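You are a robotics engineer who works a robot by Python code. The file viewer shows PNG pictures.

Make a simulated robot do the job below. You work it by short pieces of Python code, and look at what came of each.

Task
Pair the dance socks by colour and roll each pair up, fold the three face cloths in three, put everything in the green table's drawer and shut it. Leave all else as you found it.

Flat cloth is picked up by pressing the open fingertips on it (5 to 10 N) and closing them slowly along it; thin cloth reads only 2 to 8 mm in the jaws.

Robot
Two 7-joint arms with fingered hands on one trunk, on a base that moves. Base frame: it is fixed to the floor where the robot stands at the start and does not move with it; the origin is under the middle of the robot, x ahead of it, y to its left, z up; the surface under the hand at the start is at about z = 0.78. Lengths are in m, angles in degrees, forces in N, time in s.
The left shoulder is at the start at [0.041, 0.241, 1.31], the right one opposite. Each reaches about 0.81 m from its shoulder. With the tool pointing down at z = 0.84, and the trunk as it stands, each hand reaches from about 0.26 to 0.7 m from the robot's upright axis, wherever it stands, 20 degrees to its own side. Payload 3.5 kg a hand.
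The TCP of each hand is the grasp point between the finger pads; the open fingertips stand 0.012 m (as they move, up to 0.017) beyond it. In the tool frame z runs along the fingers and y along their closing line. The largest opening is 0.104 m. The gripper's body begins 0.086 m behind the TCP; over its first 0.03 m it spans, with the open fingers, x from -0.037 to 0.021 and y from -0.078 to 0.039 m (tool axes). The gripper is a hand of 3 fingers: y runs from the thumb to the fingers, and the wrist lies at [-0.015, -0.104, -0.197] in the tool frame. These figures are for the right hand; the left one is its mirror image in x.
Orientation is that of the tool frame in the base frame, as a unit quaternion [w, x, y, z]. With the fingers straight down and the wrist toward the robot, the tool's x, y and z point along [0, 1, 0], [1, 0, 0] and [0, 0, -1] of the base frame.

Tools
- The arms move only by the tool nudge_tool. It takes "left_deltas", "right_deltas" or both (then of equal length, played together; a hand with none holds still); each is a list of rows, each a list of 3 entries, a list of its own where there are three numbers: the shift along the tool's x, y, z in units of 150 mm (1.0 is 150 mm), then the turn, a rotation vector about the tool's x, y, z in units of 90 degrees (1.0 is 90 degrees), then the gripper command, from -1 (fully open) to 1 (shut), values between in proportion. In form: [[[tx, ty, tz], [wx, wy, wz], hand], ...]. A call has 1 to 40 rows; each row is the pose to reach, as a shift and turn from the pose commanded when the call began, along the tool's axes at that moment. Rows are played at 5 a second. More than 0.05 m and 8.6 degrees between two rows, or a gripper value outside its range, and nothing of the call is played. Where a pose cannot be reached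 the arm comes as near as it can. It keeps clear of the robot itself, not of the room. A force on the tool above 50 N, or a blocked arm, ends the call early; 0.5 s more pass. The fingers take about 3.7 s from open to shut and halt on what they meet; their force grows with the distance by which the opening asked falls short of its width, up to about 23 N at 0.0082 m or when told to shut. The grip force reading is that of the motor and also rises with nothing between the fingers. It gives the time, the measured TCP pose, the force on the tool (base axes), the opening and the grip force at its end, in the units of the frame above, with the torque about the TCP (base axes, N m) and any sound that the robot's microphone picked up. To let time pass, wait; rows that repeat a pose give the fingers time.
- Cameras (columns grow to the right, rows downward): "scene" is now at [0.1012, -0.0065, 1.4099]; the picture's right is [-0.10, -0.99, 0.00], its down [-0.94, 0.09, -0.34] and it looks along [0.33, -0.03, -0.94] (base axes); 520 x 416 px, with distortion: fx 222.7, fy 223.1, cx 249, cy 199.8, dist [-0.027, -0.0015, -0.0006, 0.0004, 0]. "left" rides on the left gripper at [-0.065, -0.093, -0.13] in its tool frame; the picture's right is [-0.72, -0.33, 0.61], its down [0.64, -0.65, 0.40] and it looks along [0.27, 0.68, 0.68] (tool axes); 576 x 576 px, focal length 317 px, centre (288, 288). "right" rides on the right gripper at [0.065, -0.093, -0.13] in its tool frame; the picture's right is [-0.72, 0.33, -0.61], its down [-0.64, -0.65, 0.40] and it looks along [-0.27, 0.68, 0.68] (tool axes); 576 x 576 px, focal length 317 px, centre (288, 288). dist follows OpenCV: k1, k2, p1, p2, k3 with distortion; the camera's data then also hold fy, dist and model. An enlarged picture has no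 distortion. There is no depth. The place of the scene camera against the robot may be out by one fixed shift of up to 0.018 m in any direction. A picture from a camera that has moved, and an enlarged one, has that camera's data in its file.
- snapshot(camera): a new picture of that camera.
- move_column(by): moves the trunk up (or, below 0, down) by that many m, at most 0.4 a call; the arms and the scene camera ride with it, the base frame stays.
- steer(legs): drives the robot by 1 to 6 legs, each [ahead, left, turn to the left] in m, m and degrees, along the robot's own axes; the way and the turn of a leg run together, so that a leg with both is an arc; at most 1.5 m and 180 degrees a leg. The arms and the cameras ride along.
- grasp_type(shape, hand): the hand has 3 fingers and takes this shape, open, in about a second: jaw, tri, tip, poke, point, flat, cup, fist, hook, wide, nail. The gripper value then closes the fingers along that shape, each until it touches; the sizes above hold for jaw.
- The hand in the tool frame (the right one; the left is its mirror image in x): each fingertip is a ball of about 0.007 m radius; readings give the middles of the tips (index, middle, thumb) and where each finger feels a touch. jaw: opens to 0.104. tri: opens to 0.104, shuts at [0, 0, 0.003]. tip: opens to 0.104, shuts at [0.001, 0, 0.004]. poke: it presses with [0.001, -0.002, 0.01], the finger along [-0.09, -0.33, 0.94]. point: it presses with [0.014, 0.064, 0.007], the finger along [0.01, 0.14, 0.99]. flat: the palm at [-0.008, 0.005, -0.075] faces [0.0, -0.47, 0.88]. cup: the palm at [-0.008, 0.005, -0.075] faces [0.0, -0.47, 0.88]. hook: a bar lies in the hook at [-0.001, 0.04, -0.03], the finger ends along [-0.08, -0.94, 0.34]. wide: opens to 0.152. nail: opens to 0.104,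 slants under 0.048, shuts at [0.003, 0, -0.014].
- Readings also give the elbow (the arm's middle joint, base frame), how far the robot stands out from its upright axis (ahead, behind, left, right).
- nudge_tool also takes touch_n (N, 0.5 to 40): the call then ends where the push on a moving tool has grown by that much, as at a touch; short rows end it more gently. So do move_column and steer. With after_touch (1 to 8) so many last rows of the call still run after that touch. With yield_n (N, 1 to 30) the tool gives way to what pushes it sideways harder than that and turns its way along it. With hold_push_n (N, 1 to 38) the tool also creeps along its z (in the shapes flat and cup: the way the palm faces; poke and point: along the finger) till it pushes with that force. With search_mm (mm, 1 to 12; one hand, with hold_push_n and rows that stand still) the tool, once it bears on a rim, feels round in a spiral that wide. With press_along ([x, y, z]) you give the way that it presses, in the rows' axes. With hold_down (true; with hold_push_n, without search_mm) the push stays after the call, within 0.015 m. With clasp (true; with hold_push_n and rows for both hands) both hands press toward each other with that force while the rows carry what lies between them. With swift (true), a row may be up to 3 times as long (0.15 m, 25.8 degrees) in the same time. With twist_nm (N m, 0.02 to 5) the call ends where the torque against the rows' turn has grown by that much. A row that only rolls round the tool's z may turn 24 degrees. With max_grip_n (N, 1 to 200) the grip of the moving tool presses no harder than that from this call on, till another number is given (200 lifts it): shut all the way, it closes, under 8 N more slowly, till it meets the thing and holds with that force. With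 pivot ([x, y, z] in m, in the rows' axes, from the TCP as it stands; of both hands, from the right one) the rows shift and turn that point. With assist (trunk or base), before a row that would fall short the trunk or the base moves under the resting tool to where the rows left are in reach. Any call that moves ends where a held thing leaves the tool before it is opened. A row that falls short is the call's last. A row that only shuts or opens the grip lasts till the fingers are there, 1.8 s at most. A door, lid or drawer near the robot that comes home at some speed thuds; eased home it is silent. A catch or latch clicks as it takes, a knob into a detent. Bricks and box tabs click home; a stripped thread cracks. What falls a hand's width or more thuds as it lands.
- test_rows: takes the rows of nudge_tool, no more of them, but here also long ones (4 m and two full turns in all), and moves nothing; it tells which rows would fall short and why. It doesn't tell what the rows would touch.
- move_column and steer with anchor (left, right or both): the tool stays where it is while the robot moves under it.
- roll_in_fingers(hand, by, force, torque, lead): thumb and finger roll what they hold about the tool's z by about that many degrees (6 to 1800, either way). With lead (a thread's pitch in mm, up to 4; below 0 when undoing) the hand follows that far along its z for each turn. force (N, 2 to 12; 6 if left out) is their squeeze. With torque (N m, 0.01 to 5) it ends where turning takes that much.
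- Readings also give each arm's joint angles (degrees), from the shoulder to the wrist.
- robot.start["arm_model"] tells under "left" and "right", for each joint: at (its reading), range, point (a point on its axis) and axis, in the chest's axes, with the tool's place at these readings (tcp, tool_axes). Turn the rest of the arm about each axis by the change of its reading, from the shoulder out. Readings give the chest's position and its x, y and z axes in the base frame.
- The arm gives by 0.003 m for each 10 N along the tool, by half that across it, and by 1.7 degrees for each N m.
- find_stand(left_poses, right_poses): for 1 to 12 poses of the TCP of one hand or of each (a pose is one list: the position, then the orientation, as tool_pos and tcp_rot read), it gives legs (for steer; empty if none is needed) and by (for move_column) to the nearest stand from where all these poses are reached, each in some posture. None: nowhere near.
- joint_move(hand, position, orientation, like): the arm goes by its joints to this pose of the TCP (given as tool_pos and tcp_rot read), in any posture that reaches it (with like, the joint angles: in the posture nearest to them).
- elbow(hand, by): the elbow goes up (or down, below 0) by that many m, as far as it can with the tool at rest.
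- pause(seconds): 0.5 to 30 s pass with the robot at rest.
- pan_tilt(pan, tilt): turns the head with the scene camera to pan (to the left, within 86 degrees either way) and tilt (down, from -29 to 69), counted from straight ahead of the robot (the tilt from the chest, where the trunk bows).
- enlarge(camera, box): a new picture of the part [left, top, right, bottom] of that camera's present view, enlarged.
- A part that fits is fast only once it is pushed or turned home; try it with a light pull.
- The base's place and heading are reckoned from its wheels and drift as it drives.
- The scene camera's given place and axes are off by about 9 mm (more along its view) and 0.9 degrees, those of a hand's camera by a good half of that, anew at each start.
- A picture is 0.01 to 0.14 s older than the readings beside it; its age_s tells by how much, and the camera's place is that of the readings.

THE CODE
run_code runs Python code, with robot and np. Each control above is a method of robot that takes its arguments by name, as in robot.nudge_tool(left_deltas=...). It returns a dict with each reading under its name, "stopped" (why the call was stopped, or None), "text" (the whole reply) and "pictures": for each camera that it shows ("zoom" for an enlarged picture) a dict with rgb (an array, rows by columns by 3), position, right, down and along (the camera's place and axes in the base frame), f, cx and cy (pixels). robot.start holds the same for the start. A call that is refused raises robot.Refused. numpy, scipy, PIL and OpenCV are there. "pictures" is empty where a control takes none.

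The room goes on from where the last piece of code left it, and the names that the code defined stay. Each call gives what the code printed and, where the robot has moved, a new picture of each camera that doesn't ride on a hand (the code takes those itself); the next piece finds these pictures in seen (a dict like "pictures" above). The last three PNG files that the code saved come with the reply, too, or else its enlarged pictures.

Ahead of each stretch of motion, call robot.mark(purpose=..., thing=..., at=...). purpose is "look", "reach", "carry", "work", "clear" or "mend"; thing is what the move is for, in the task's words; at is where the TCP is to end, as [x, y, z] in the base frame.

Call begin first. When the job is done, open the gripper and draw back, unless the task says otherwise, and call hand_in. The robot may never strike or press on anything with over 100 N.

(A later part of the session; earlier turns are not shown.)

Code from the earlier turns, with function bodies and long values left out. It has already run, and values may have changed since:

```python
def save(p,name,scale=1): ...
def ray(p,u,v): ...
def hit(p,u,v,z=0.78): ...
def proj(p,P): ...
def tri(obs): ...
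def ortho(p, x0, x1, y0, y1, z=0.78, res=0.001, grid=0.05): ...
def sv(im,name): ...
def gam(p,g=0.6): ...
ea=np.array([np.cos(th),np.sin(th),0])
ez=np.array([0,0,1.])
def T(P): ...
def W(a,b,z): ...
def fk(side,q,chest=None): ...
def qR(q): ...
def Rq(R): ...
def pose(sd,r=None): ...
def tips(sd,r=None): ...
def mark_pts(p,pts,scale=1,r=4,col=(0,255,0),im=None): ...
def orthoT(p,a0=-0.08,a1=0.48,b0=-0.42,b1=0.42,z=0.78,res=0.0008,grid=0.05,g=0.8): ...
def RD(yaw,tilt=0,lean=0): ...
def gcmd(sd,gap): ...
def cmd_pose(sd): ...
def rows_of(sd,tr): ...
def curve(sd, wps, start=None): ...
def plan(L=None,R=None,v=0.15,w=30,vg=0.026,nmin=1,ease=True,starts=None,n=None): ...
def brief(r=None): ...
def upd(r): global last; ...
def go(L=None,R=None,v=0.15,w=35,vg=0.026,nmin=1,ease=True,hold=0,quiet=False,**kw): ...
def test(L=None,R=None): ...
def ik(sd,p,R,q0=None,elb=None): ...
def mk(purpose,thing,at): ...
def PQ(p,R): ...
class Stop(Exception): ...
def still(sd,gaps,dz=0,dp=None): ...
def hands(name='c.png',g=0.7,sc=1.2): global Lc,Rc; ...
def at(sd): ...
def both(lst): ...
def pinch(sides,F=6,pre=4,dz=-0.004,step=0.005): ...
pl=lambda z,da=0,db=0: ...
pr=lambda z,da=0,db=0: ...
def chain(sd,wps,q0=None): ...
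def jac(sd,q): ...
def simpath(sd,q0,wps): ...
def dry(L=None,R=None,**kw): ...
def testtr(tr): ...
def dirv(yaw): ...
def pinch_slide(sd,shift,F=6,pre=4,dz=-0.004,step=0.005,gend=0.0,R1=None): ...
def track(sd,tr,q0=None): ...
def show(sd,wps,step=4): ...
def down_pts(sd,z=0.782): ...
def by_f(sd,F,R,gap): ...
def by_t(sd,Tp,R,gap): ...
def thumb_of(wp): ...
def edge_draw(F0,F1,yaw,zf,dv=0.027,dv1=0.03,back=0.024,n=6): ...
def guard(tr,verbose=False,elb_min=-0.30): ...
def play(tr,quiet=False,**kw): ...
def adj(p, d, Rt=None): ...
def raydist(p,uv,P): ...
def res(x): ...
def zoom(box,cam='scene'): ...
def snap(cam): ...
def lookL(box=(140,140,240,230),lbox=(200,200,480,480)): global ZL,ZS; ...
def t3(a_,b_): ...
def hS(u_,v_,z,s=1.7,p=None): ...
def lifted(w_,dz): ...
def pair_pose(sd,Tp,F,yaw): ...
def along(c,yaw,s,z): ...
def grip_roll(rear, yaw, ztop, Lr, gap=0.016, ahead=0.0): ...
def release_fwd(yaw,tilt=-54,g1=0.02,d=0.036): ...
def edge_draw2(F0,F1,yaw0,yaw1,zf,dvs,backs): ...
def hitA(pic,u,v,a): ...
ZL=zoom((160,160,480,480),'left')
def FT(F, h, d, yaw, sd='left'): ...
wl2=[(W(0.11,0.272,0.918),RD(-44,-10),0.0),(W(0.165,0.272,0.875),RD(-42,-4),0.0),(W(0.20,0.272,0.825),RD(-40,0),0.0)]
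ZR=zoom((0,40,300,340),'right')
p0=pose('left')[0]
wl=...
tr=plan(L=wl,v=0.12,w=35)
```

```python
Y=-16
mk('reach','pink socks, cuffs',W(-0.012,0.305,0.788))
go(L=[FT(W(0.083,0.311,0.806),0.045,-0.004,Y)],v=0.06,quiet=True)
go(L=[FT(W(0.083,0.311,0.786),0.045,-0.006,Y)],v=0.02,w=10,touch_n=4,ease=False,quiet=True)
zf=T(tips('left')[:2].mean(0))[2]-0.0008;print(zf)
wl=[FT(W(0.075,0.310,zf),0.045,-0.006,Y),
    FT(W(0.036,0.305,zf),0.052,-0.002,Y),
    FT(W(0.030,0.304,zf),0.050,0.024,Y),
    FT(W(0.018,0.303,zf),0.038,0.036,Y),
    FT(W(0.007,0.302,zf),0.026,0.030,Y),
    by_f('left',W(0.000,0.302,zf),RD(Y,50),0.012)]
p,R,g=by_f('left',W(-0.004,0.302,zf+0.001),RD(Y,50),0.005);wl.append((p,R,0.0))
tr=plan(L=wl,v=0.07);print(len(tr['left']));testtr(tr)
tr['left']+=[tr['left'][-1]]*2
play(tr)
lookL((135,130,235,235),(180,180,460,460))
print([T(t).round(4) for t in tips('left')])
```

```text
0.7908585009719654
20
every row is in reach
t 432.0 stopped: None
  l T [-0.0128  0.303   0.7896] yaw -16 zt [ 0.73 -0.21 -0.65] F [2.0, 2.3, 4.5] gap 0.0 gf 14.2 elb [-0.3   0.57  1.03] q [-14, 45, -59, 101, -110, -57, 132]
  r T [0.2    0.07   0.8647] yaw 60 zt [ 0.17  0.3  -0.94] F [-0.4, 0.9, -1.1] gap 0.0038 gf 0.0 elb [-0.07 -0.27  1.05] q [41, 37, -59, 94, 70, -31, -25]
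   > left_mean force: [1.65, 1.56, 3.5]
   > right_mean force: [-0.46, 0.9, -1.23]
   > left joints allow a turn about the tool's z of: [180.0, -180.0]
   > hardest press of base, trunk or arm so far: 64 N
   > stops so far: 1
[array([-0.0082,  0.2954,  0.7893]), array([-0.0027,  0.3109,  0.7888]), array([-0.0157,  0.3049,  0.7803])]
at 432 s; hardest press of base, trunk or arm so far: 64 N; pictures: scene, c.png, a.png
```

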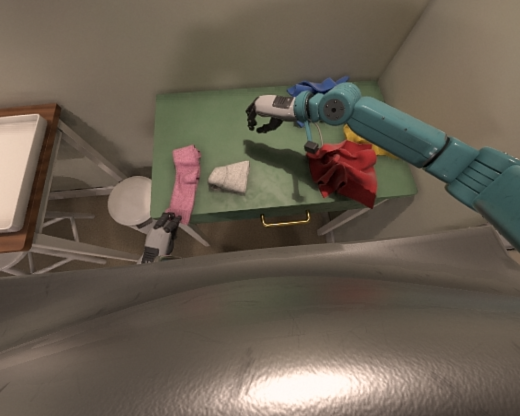

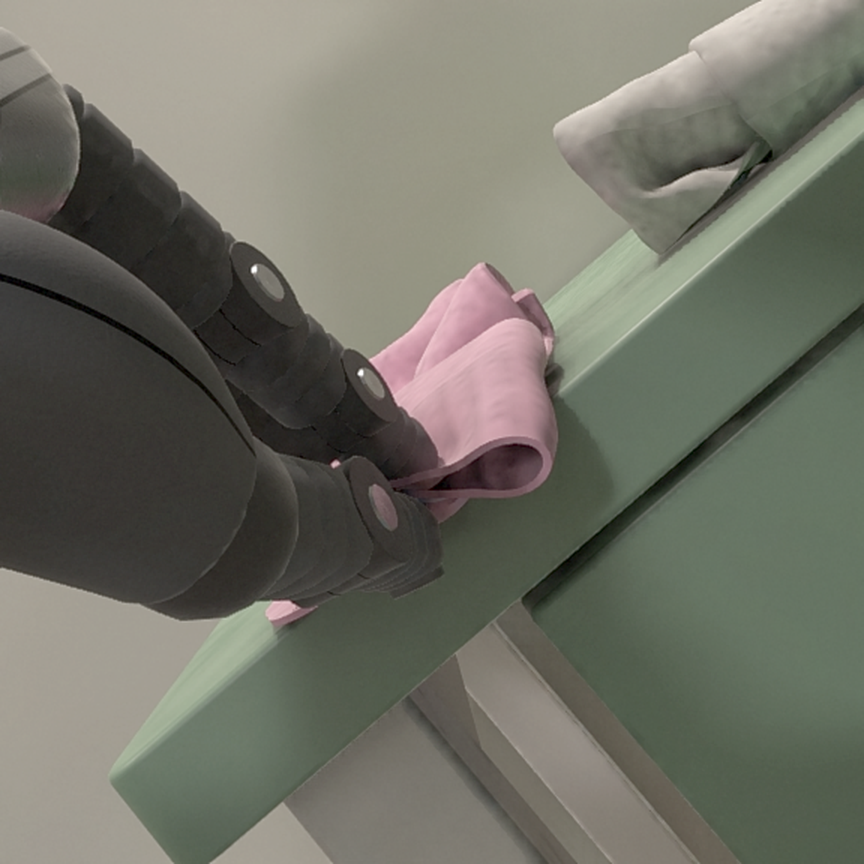

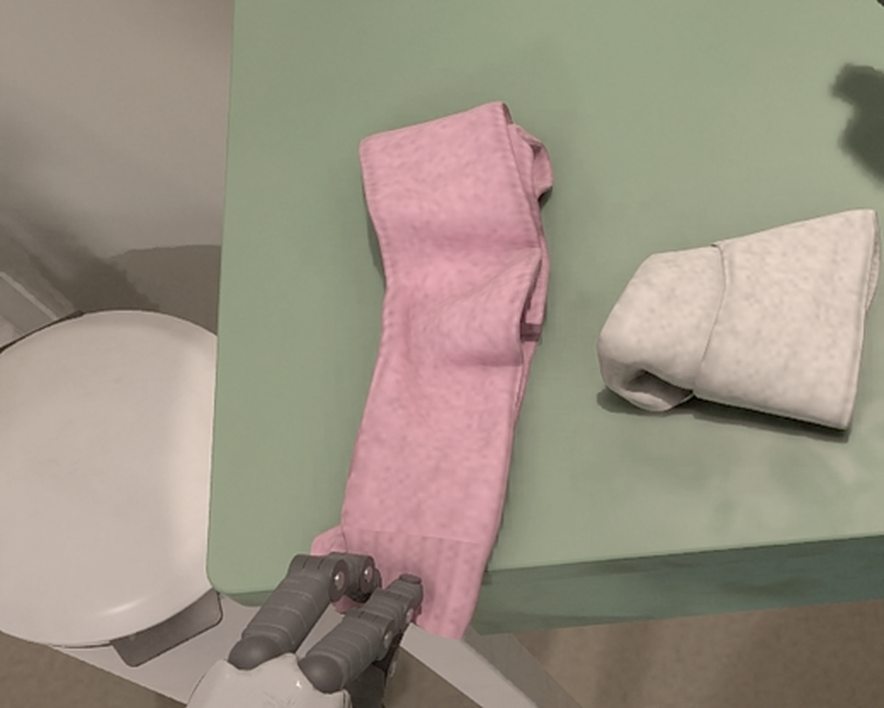

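```python
wl=[(W(-0.005,0.303,0.815),RD(-16,42),0.0),(W(0.04,0.30,0.875),RD(-16,22),0.0)]
wl2=[(W(0.14,0.29,0.99),RD(-16,6),0.0),(W(0.25,0.28,1.10),RD(-16,4),0.0)]
wl3=[(W(0.24,0.28,1.06),RD(-16,6),0.0),(W(0.12,0.29,0.93),RD(-16,20),0.0),(W(0.03,0.30,0.835),RD(-16,36),0.0),(W(-0.012,0.303,0.795),RD(-16,44),0.0)]
tr=dry(wl+wl2+wl3,None,v=0.2,w=35);testtr(tr)
mk('mend','pink socks, hang them out straight',wl2[-1][0])
go(L=wl,v=0.12,w=35)
lookL((135,130,235,235),(180,180,500,500))
```

```text
left n 26 elbow b 0.52..0.61 zmin 1.03 wrist amax 0.14 bmin 0.33 zmin 0.86 cam zmin 0.821 err 0.000 qmin [ -24   32  -57  107 -107  -93   35] qmax [ 65  56 -40 142  44 -35 127]
every row is in reach
t 433.8 stopped: None
  l T [0.0398 0.3009 0.874 ] yaw -16 zt [ 0.36 -0.11 -0.93] F [1.5, 1.3, -0.2] gap 0.0 gf 13.9 elb [-0.25  0.61  1.06] q [-3, 55, -50, 138, -29, -53, 69]
  r T [0.2001 0.0702 0.8647] yaw 60 zt [ 0.17  0.3  -0.94] F [-0.4, 0.9, -1.2] gap 0.0038 gf 0.0 elb [-0.07 -0.27  1.05] q [41, 37, -59, 94, 70, -31, -25]
   > left joints allow a turn about the tool's z of: [300.0, -90.0]
   > hardest press of base, trunk or arm so far: 64 N
   > stops so far: 1
at 434 s; hardest press of base, trunk or arm so far: 64 N; pictures: scene, c.png, a.png
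```

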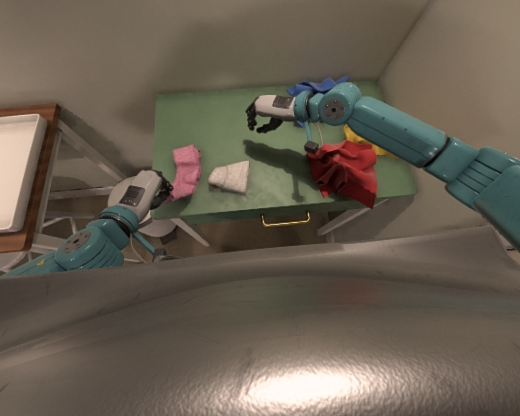

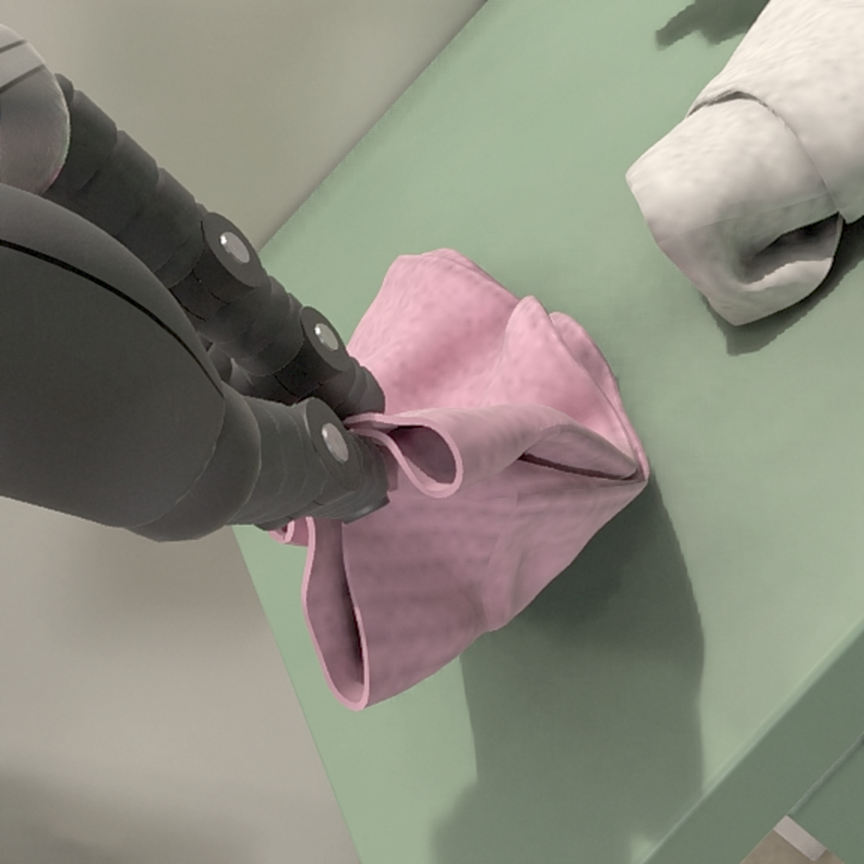

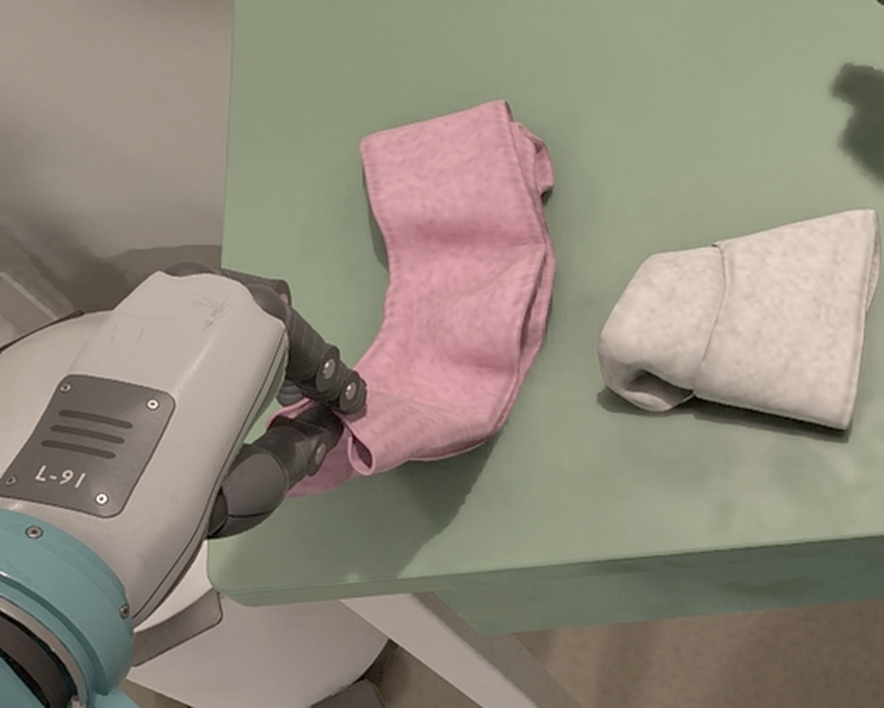

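```python
go(L=wl2,v=0.18,w=35)
lookL((90,10,250,200),(160,200,536,576))
ZR=zoom((100,0,400,300),'right');save(gam(ZR,0.55),'b.png',1.4)
```

```text
t 436.3 stopped: None
  l T [0.2499 0.2801 1.1001] yaw -16 zt [ 0.07 -0.01 -1.  ] F [-0.6, 0.8, 0.3] gap 0.0 gf 13.3 elb [0.   0.51 1.13] q [65, 31, -41, 109, 44, -94, 34]
  r T [0.2002 0.0702 0.8646] yaw 60 zt [ 0.17  0.3  -0.94] F [-0.5, 0.9, -1.3] gap 0.0038 gf 0.0 elb [-0.07 -0.27  1.05] q [41, 37, -59, 94, 69, -31, -25]
   > left joints allow a turn about the tool's z of: [130.0, -160.0]
   > hardest press of base, trunk or arm so far: 64 N
   > stops so far: 1
at 437 s; hardest press of base, trunk or arm so far: 64 N; pictures: scene, c.png, a.png, b.png
```

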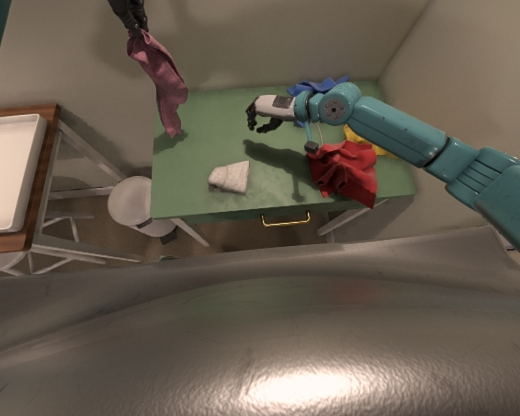

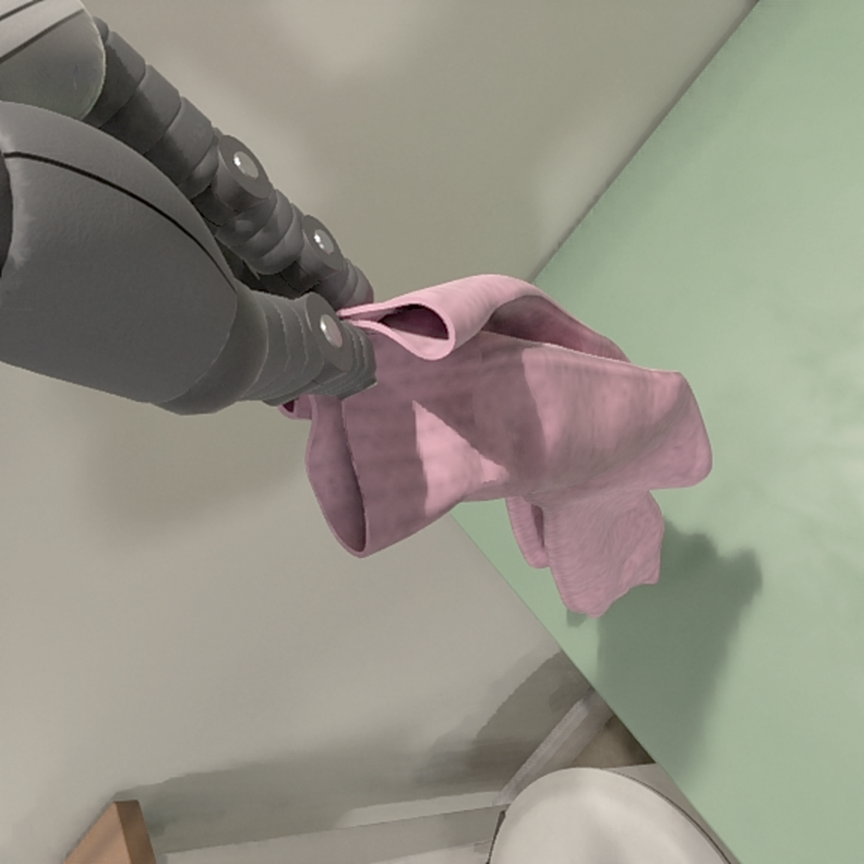

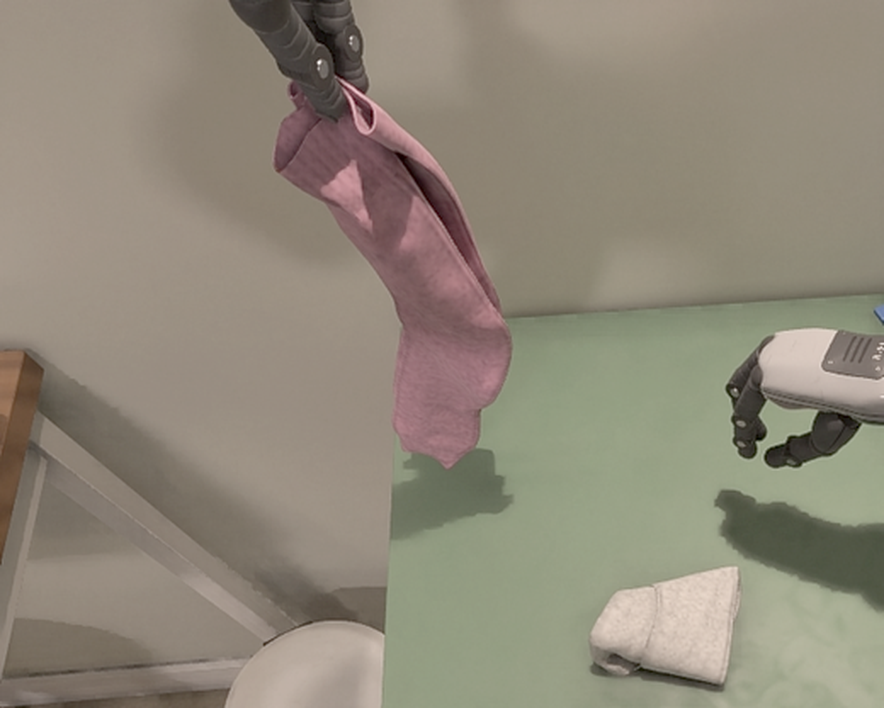

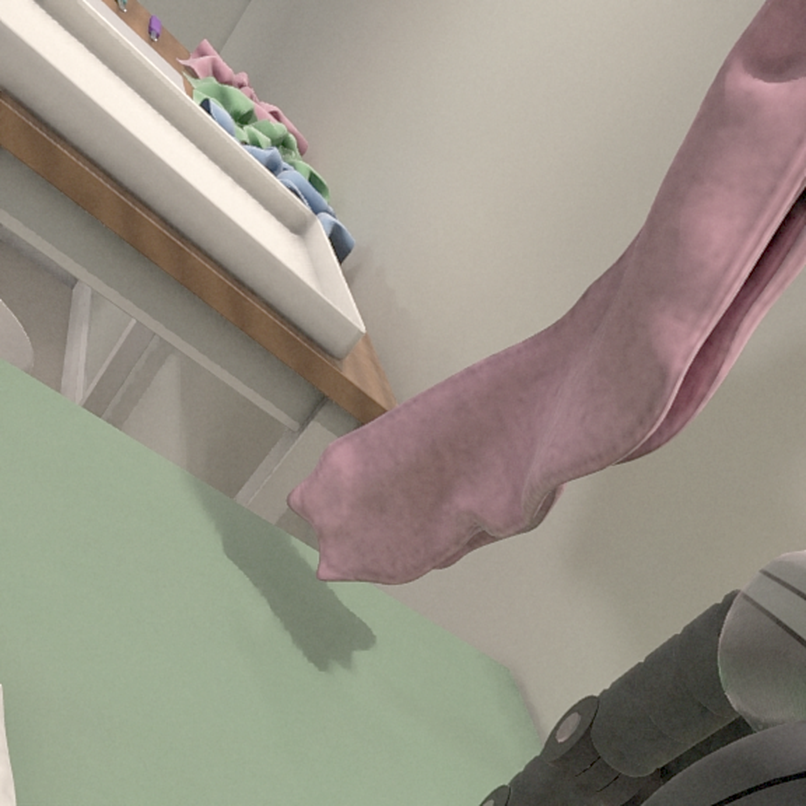

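```python
wl3=[(W(0.285,0.262,1.09),RD(-16,6),0.0),(W(0.262,0.258,1.055),RD(-16,8),0.0),(W(0.19,0.262,0.985),RD(-18,14),0.0),(W(0.11,0.278,0.905),RD(-18,22),0.0),(W(0.04,0.295,0.835),RD(-18,34),0.0),(W(-0.012,0.305,0.797),RD(-18,42),0.0)]
tr=dry(wl3,None,v=0.14,w=35);testtr(tr)
mk('carry','pink socks, lay them straight',wl3[-1][0])
play(tr)
lookL((135,100,245,235),(180,180,500,500))
sv(orthoT(zoom([135,100,270,240]),-0.05,0.32,0.15,0.40,0.785,0.0004),'b.png')
```

```text
left n 18 elbow b 0.49..0.59 zmin 1.04 wrist amax 0.17 bmin 0.31 zmin 0.87 cam zmin 0.831 err 0.000 qmin [ -26   27  -49  101 -106  -92   32] qmax [ 66  49 -37 134  42 -30 126]
every row is in reach
t 443.4 stopped: None
  l T [-0.014   0.3027  0.7979] yaw -18 zt [ 0.64 -0.21 -0.74] F [1.9, 1.7, 0.0] gap 0.0 gf 14.1 elb [-0.34  0.57  1.04] q [-25, 44, -44, 111, -106, -40, 125]
  r T [0.2002 0.0702 0.8645] yaw 60 zt [ 0.17  0.3  -0.94] F [-0.5, 0.9, -0.8] gap 0.0038 gf 0.0 elb [-0.07 -0.27  1.05] q [41, 37, -59, 94, 70, -31, -25]
   > left joints allow a turn about the tool's z of: [260.0, -90.0]
   > hardest press of base, trunk or arm so far: 64 N
   > stops so far: 1
at 443 s; hardest press of base, trunk or arm so far: 64 N; pictures: scene, c.png, a.png, b.png
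```

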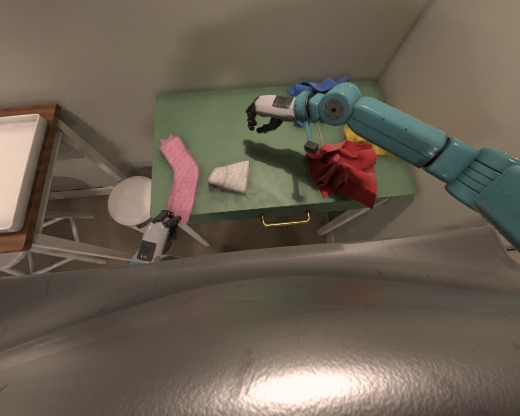

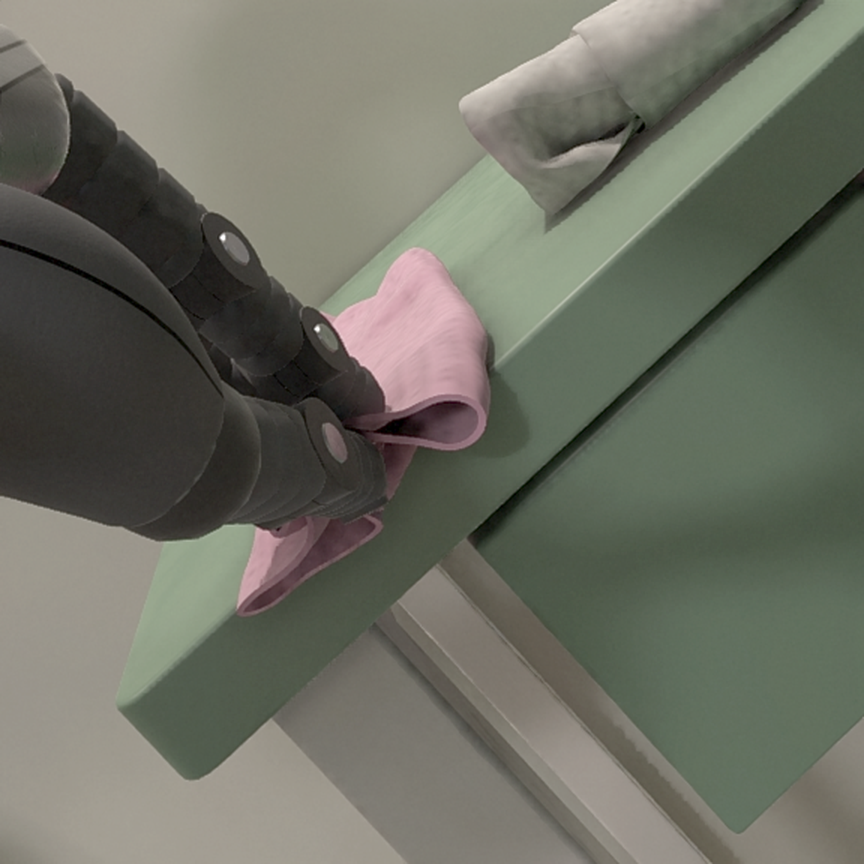

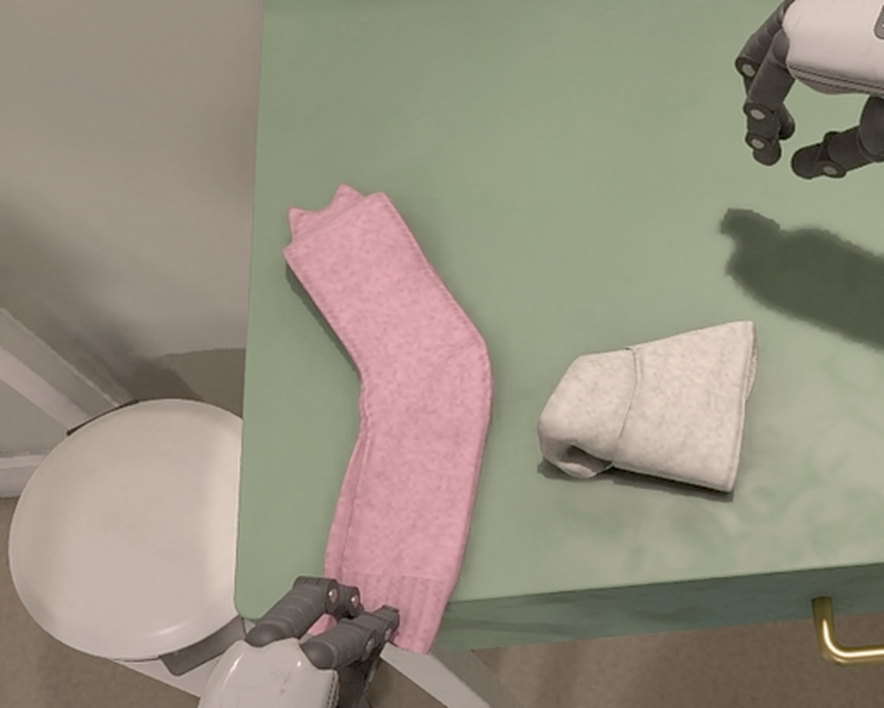

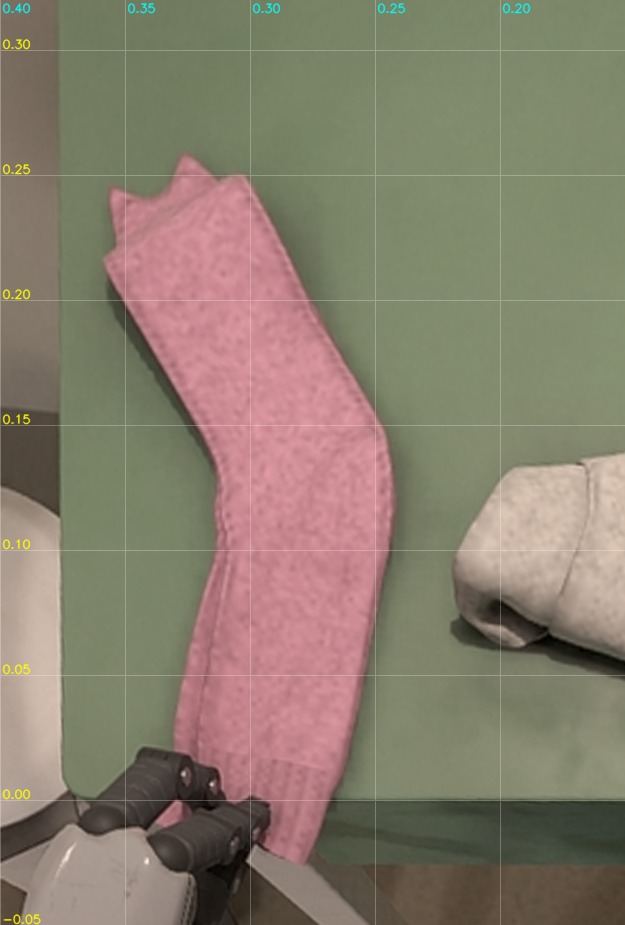

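```python
ZS2=zoom((155,128,190,158));save(gam(ZS2,0.7),'a.png',1.6)
a_=snap('right');save(gam(a_,0.7),'c.png',1.2)
ZR=zoom((130,160,250,280),'right');save(gam(ZR,0.6),'b.png',1.4)
```

```text
at 443 s; hardest press of base, trunk or arm so far: 64 N; pictures: a.png, c.png, b.png
```

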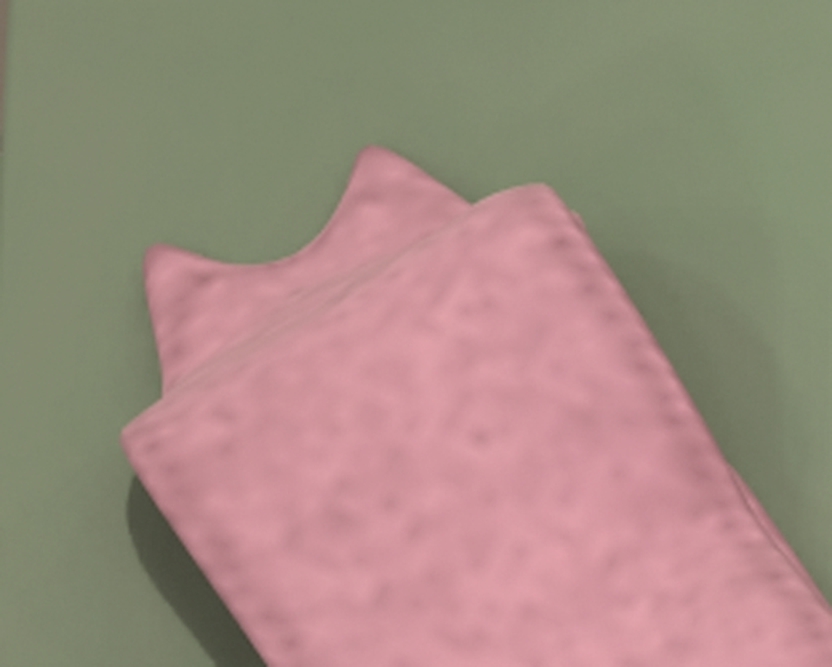

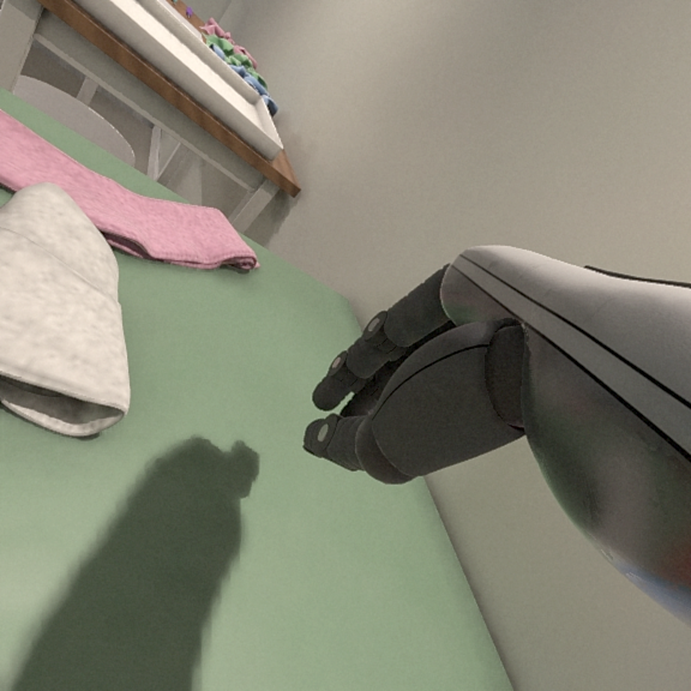

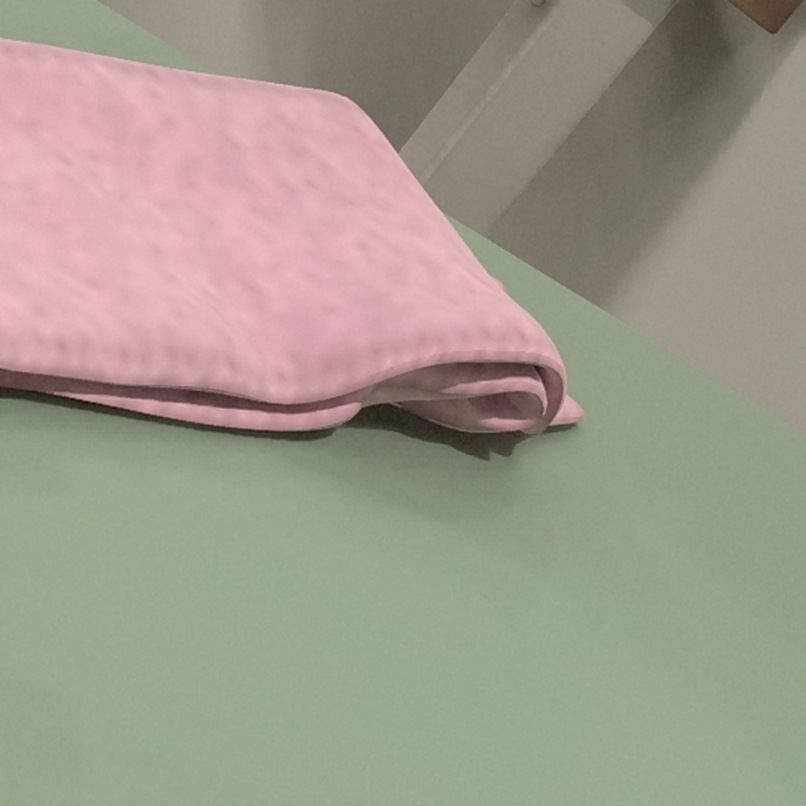

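```python
Y=-14
wl=[(W(-0.040,0.307,0.791),RD(Y,48),0.0),
    pair_pose('left',W(-0.047,0.311,0.772),W(-0.027,0.305,0.802),Y),
    pair_pose('left',W(-0.036,0.311,0.748),W(-0.004,0.303,0.801),Y),
    pair_pose('left',W(-0.018,0.309,0.750),W(0.006,0.303,0.795),Y),
    by_f('left',W(0.001,0.303,0.7912),RD(Y,50),0.012)]
p,R,g=by_f('left',W(-0.004,0.304,0.792),RD(Y,50),0.006);wl.append((p,R,0.0))
tr=plan(L=wl,v=0.07);print(len(tr['left']));testtr(tr)
tr['left']+=[tr['left'][-1]]*2
mk('reach','pink socks, cuffs',wl[-1][0])
play(tr)
lookL((135,100,245,235),(180,180,460,460))
print([T(t).round(4) for t in tips('left')])
```

```text
22
every row is in reach
t 448.2 stopped: None
  l T [-0.0128  0.3053  0.7868] yaw -14 zt [ 0.74 -0.18 -0.64] F [1.3, 1.8, -0.4] gap 0.012 gf 13.7 elb [-0.33  0.55  1.02] q [-21, 40, -49, 100, -117, -52, 135]
  r T [0.2002 0.0701 0.8646] yaw 60 zt [ 0.17  0.3  -0.94] F [-0.4, 0.6, -1.0] gap 0.0038 gf 0.0 elb [-0.07 -0.27  1.05] q [41, 37, -59, 94, 70, -31, -25]
   > left_mean force: [1.37, 1.67, -0.4]
   > right_mean force: [-0.59, 0.68, -0.74]
   > left joints allow a turn about the tool's z of: [250.0, -120.0]
   > hardest press of base, trunk or arm so far: 64 N
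   > stops so far: 1
[array([-0.0053,  0.2963,  0.7942]), array([-2.000e-04,  3.134e-01,  7.939e-01]), array([-0.0171,  0.3055,  0.7809])]
at 448 s; hardest press of base, trunk or arm so far: 64 N; pictures: scene, c.png, a.png
```

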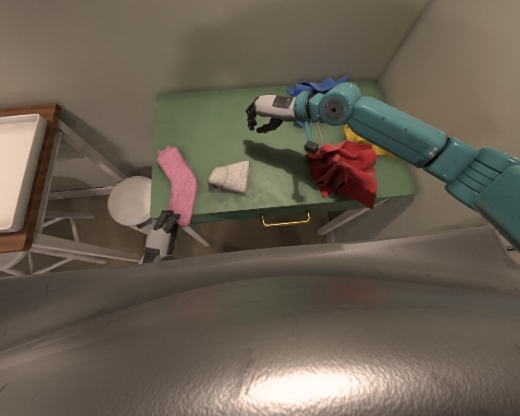

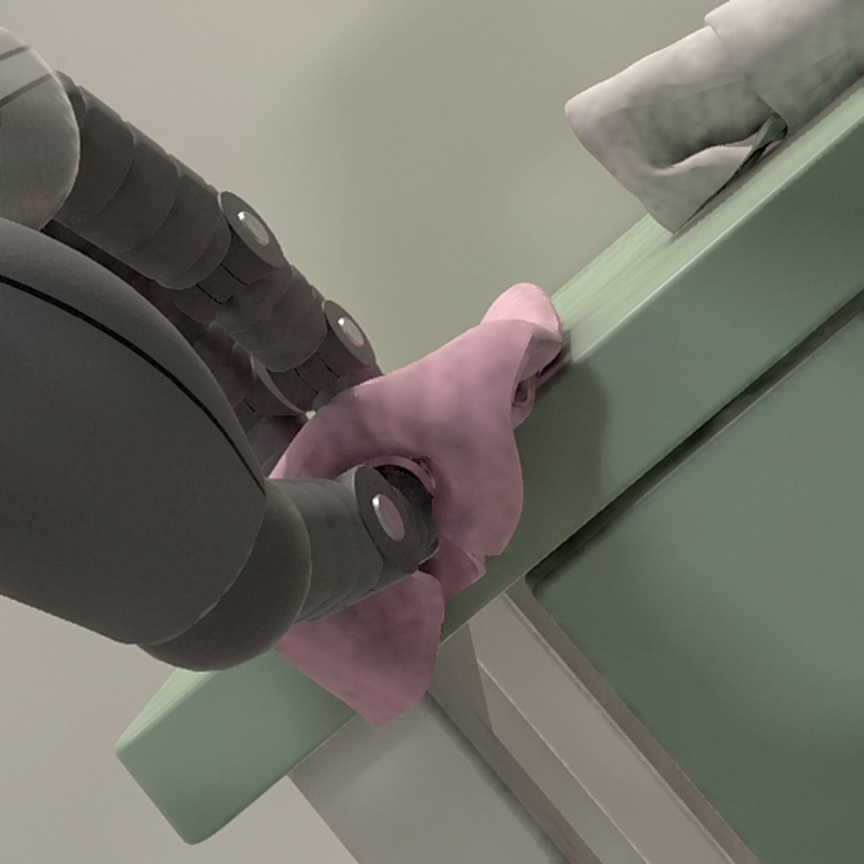

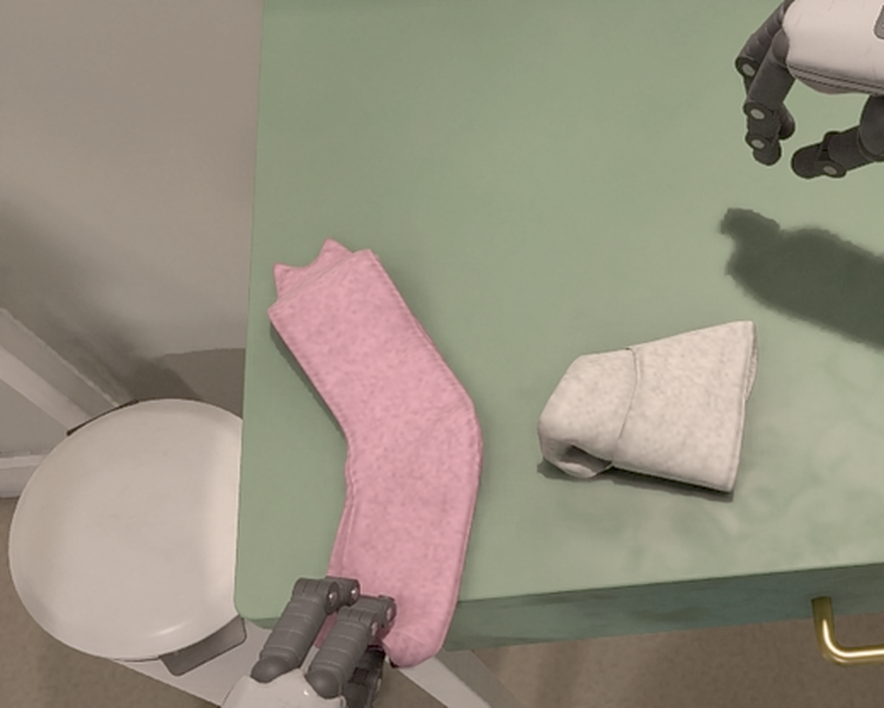

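```python
wl=[pair_pose('left',W(-0.030,0.308,0.770),W(0.003,0.302,0.799),Y),
    pair_pose('left',W(-0.048,0.312,0.742),W(0.004,0.301,0.801),Y),
    pair_pose('left',W(-0.042,0.311,0.716),W(0.004,0.301,0.801),Y)]
tr=plan(L=wl,v=0.07);print(len(tr['left']));testtr(tr)
mk('mend','pink socks, cuffs',wl[-1][0])
play(tr)
lookL((150,190,210,245),(160,160,480,480))
print([T(t).round(4) for t in tips('left')])
```

```text
17
every row is in reach
t 452.0 stopped: None
  l T [-0.0218  0.305   0.7606] yaw -14 zt [ 0.85 -0.21 -0.48] F [1.8, 1.7, -0.1] gap 0.0823 gf 0.1 elb [-0.32  0.51  0.99] q [-15, 32, -54, 79, -130, -69, 150]
  r T [0.2002 0.0701 0.8646] yaw 60 zt [ 0.17  0.3  -0.94] F [-0.6, 0.2, -0.8] gap 0.0038 gf 0.0 elb [-0.07 -0.27  1.05] q [41, 37, -59, 94, 69, -32, -25]
   > left joints allow a turn about the tool's z of: [150.0, -50.0]
   > hardest press of base, trunk or arm so far: 64 N
   > stops so far: 1
[array([0.003 , 0.2926, 0.8006]), array([0.0069, 0.309 , 0.8   ]), array([-0.0423,  0.3091,  0.7158])]
at 452 s; hardest press of base, trunk or arm so far: 64 N; pictures: scene, c.png, a.png
```

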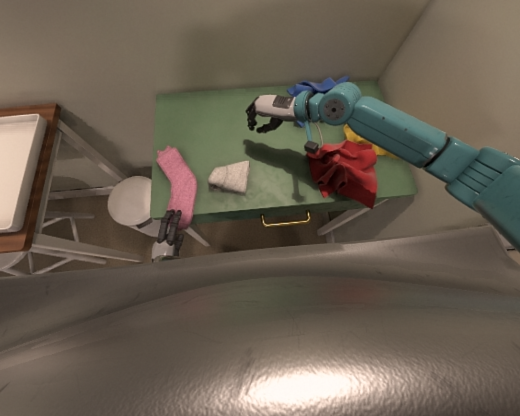

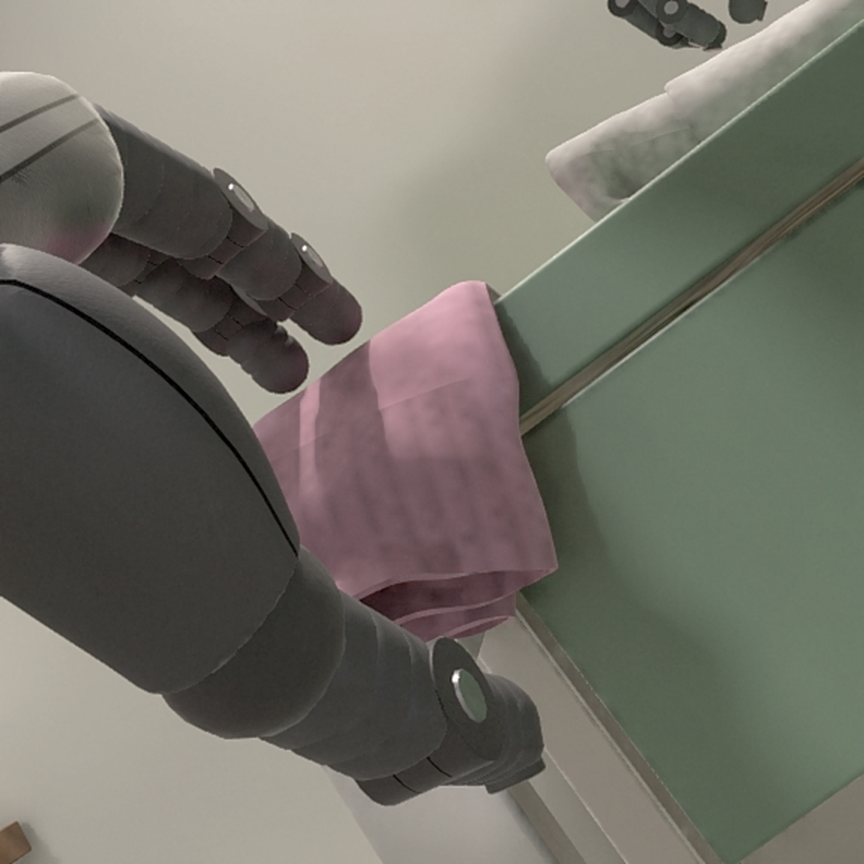

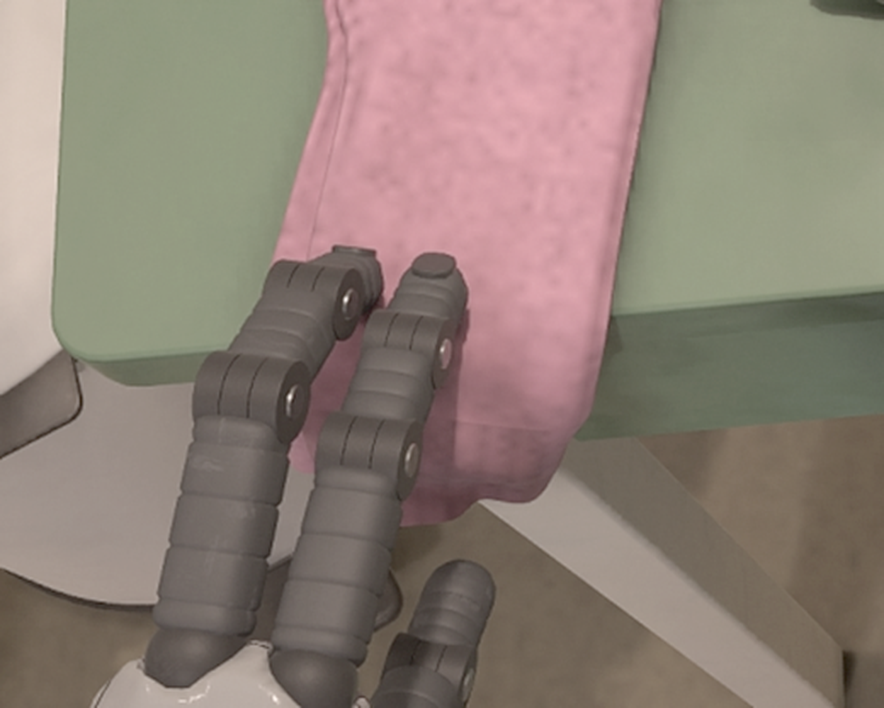

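```python
t3((555,568),(535,497))
for px in [(513,615),(440,636)]:
    print(px,[hitA(ZL,px[0]/1.5,px[1]/1.5,a).round(3) for a in (-0.005,-0.015,-0.025)])
# leg and drawer corner
for px in [(522,598),(727,858),(485,650)]:
    print(px,[hitA(ZL,px[0]/1.5,px[1]/1.5,a).round(3) for a in (0.0,0.01,0.02)])
```

```text
[-0.0227  0.2891  0.7279] [0.0024 0.0024]
(513, 615) [array([-0.005,  0.3  ,  0.724]), array([-0.015,  0.299,  0.724]), array([-0.025,  0.298,  0.725])]
(440, 636) [array([-0.005,  0.314,  0.729]), array([-0.015,  0.313,  0.729]), array([-0.025,  0.311,  0.73 ])]
(522, 598) [array([0.   , 0.296, 0.725]), array([0.01 , 0.297, 0.724]), array([0.02 , 0.298, 0.723])]
(727, 858) [array([0.   , 0.294, 0.665]), array([0.01 , 0.295, 0.661]), array([0.02 , 0.295, 0.657])]
(485, 650) [array([0.   , 0.309, 0.721]), array([0.01, 0.31, 0.72]), array([0.02 , 0.312, 0.719])]
at 452 s; hardest press of base, trunk or arm so far: 64 N; pictures: none, as the robot has not moved
```

```python
wl=[by_t('left',W(-0.030,0.312,0.706),RD(Y,62),0.096),
    by_t('left',W(-0.009,0.311,0.709),RD(Y,63),0.094),
    by_t('left',W(-0.010,0.309,0.738),RD(Y,63),0.064),
    by_t('left',W(-0.024,0.309,0.765),RD(Y,60),0.032),
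    by_t('left',W(-0.035,0.310,0.780),RD(Y,54),0.006)]
for p,R,g in wl: print(T(p+R@np.array([0.002,g/2+0.0073,0.0037])).round(3))
wl[-1]=(wl[-1][0],wl[-1][1],0.0)
tr=plan(L=wl,v=0.06);print(len(tr['left']));testtr(tr)
```

```text
[0.022 0.301 0.804]
[0.04  0.301 0.806]
[0.026 0.302 0.808]
[0.    0.305 0.805]
[-0.022  0.309  0.797]
24
every row is in reach
at 452 s; hardest press of base, trunk or arm so far: 64 N; pictures: scene
```

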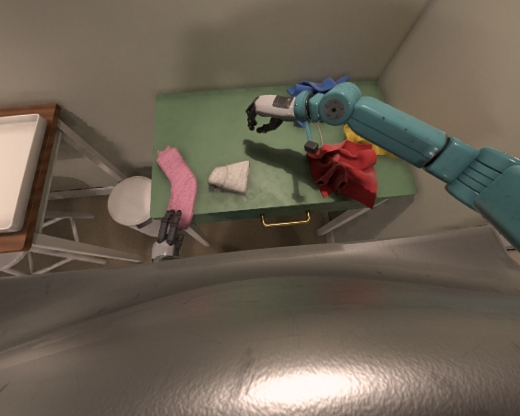

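```python
mk('reach','pink socks, cuffs',wl[-1][0])
go(L=wl[:3],v=0.06)
lookL((150,190,210,245),(160,160,480,480))
print([T(t).round(4) for t in tips('left')])
```

```text
t 454.9 stopped: None
  l T [0.005  0.3063 0.7741] yaw -14 zt [ 0.86 -0.21 -0.46] F [1.8, 1.8, -0.9] gap 0.063 gf 0.1 elb [-0.31  0.52  0.99] q [-13, 33, -54, 81, -129, -67, 149]
  r T [0.2002 0.0701 0.8646] yaw 60 zt [ 0.17  0.3  -0.94] F [-0.6, 0.4, -0.6] gap 0.0038 gf 0.0 elb [-0.07 -0.27  1.05] q [41, 37, -59, 94, 69, -31, -25]
   > left joints allow a turn about the tool's z of: [150.0, -60.0]
   > hardest press of base, trunk or arm so far: 64 N
   > stops so far: 1
[array([0.0234, 0.2965, 0.8059]), array([0.0278, 0.3117, 0.8056]), array([-0.0098,  0.3105,  0.7375])]
at 455 s; hardest press of base, trunk or arm so far: 64 N; pictures: scene, c.png, a.png
```

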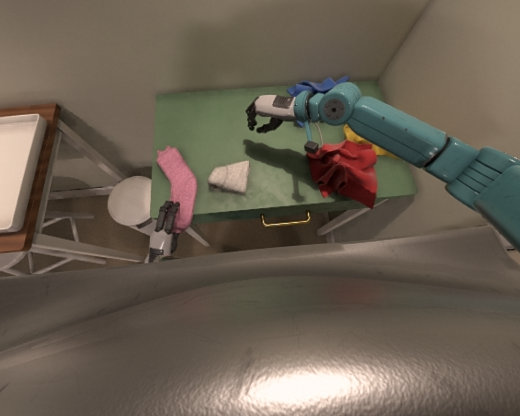

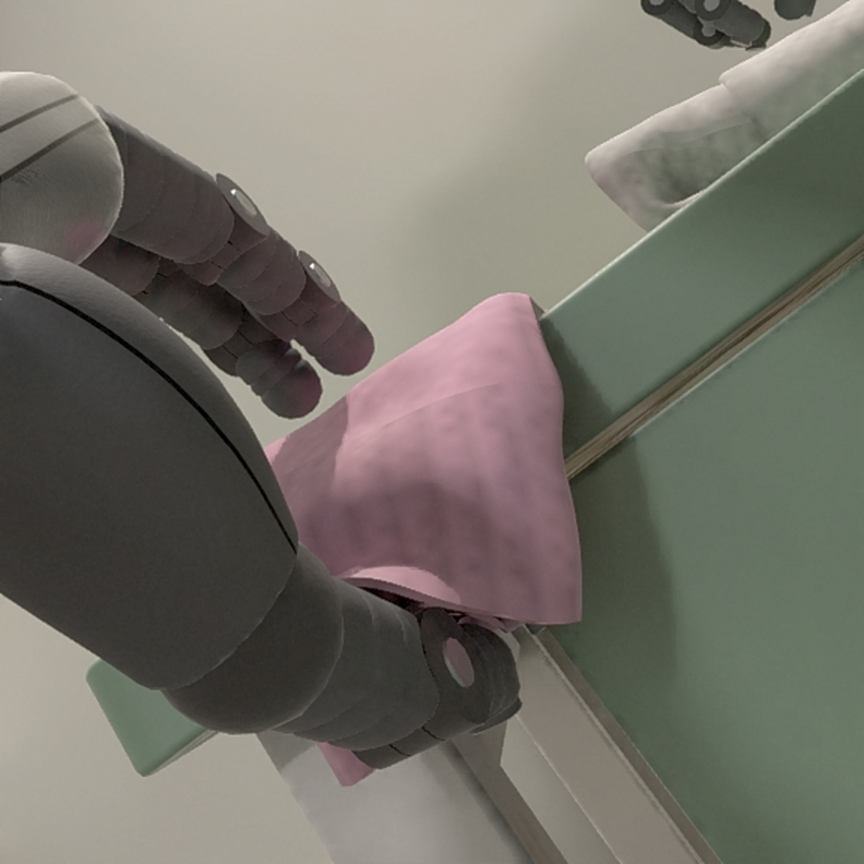

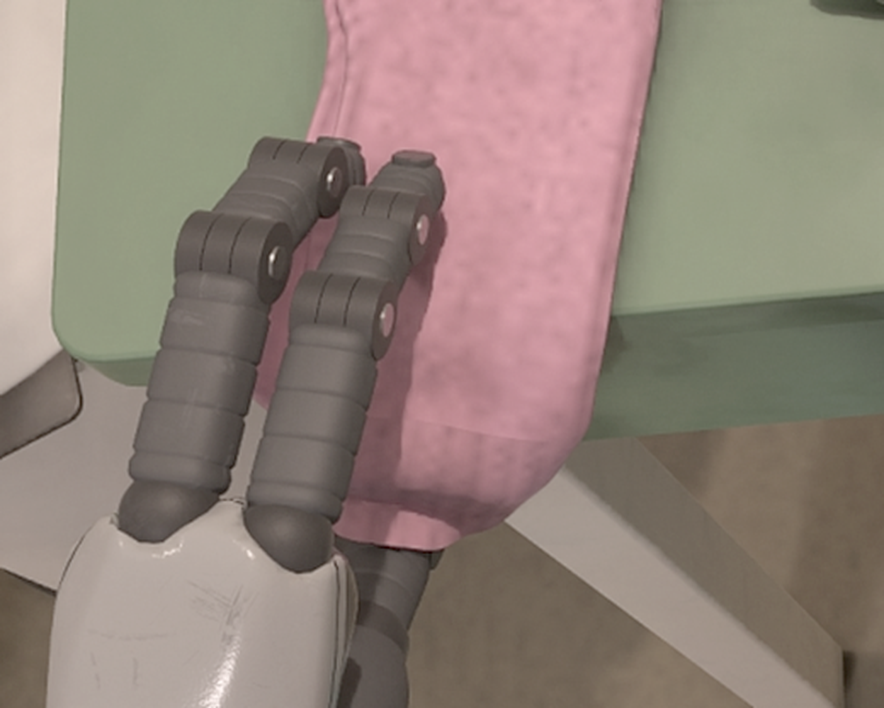

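```python
wl=[by_t('left',W(-0.027,0.311,0.752),RD(Y,60),0.047),
    by_t('left',W(-0.039,0.312,0.772),RD(Y,58),0.022),
    by_t('left',W(-0.040,0.312,0.781),RD(Y,54),0.006)]
wl[-1]=(wl[-1][0],wl[-1][1],0.0)
go(L=wl,v=0.06,hold=2)
lookL((150,190,210,245),(180,180,460,460))
print([T(t).round(4) for t in tips('left')])
```

```text
t 458.6 stopped: None
  l T [-0.0353  0.3105  0.7911] yaw -14 zt [ 0.79 -0.2  -0.58] F [1.5, 1.6, -0.6] gap 0.0 gf 14.0 elb [-0.34  0.55  1.02] q [-23, 40, -50, 96, -123, -60, 141]
  r T [0.2002 0.0701 0.8646] yaw 60 zt [ 0.17  0.3  -0.94] F [-0.5, 0.3, -0.6] gap 0.0038 gf 0.1 elb [-0.07 -0.27  1.05] q [41, 37, -59, 94, 69, -32, -25]
   > left_mean force: [1.61, 1.67, -0.57]
   > right_mean force: [-0.51, 0.34, -0.61]
   > left joints allow a turn about the tool's z of: [150.0, -190.0]
   > hardest press of base, trunk or arm so far: 64 N
   > stops so far: 1
[array([-0.0345,  0.2994,  0.7892]), array([-0.0282,  0.3212,  0.7904]), array([-0.0368,  0.3105,  0.7822])]
at 459 s; hardest press of base, trunk or arm so far: 64 N; pictures: scene, c.png, a.png
```

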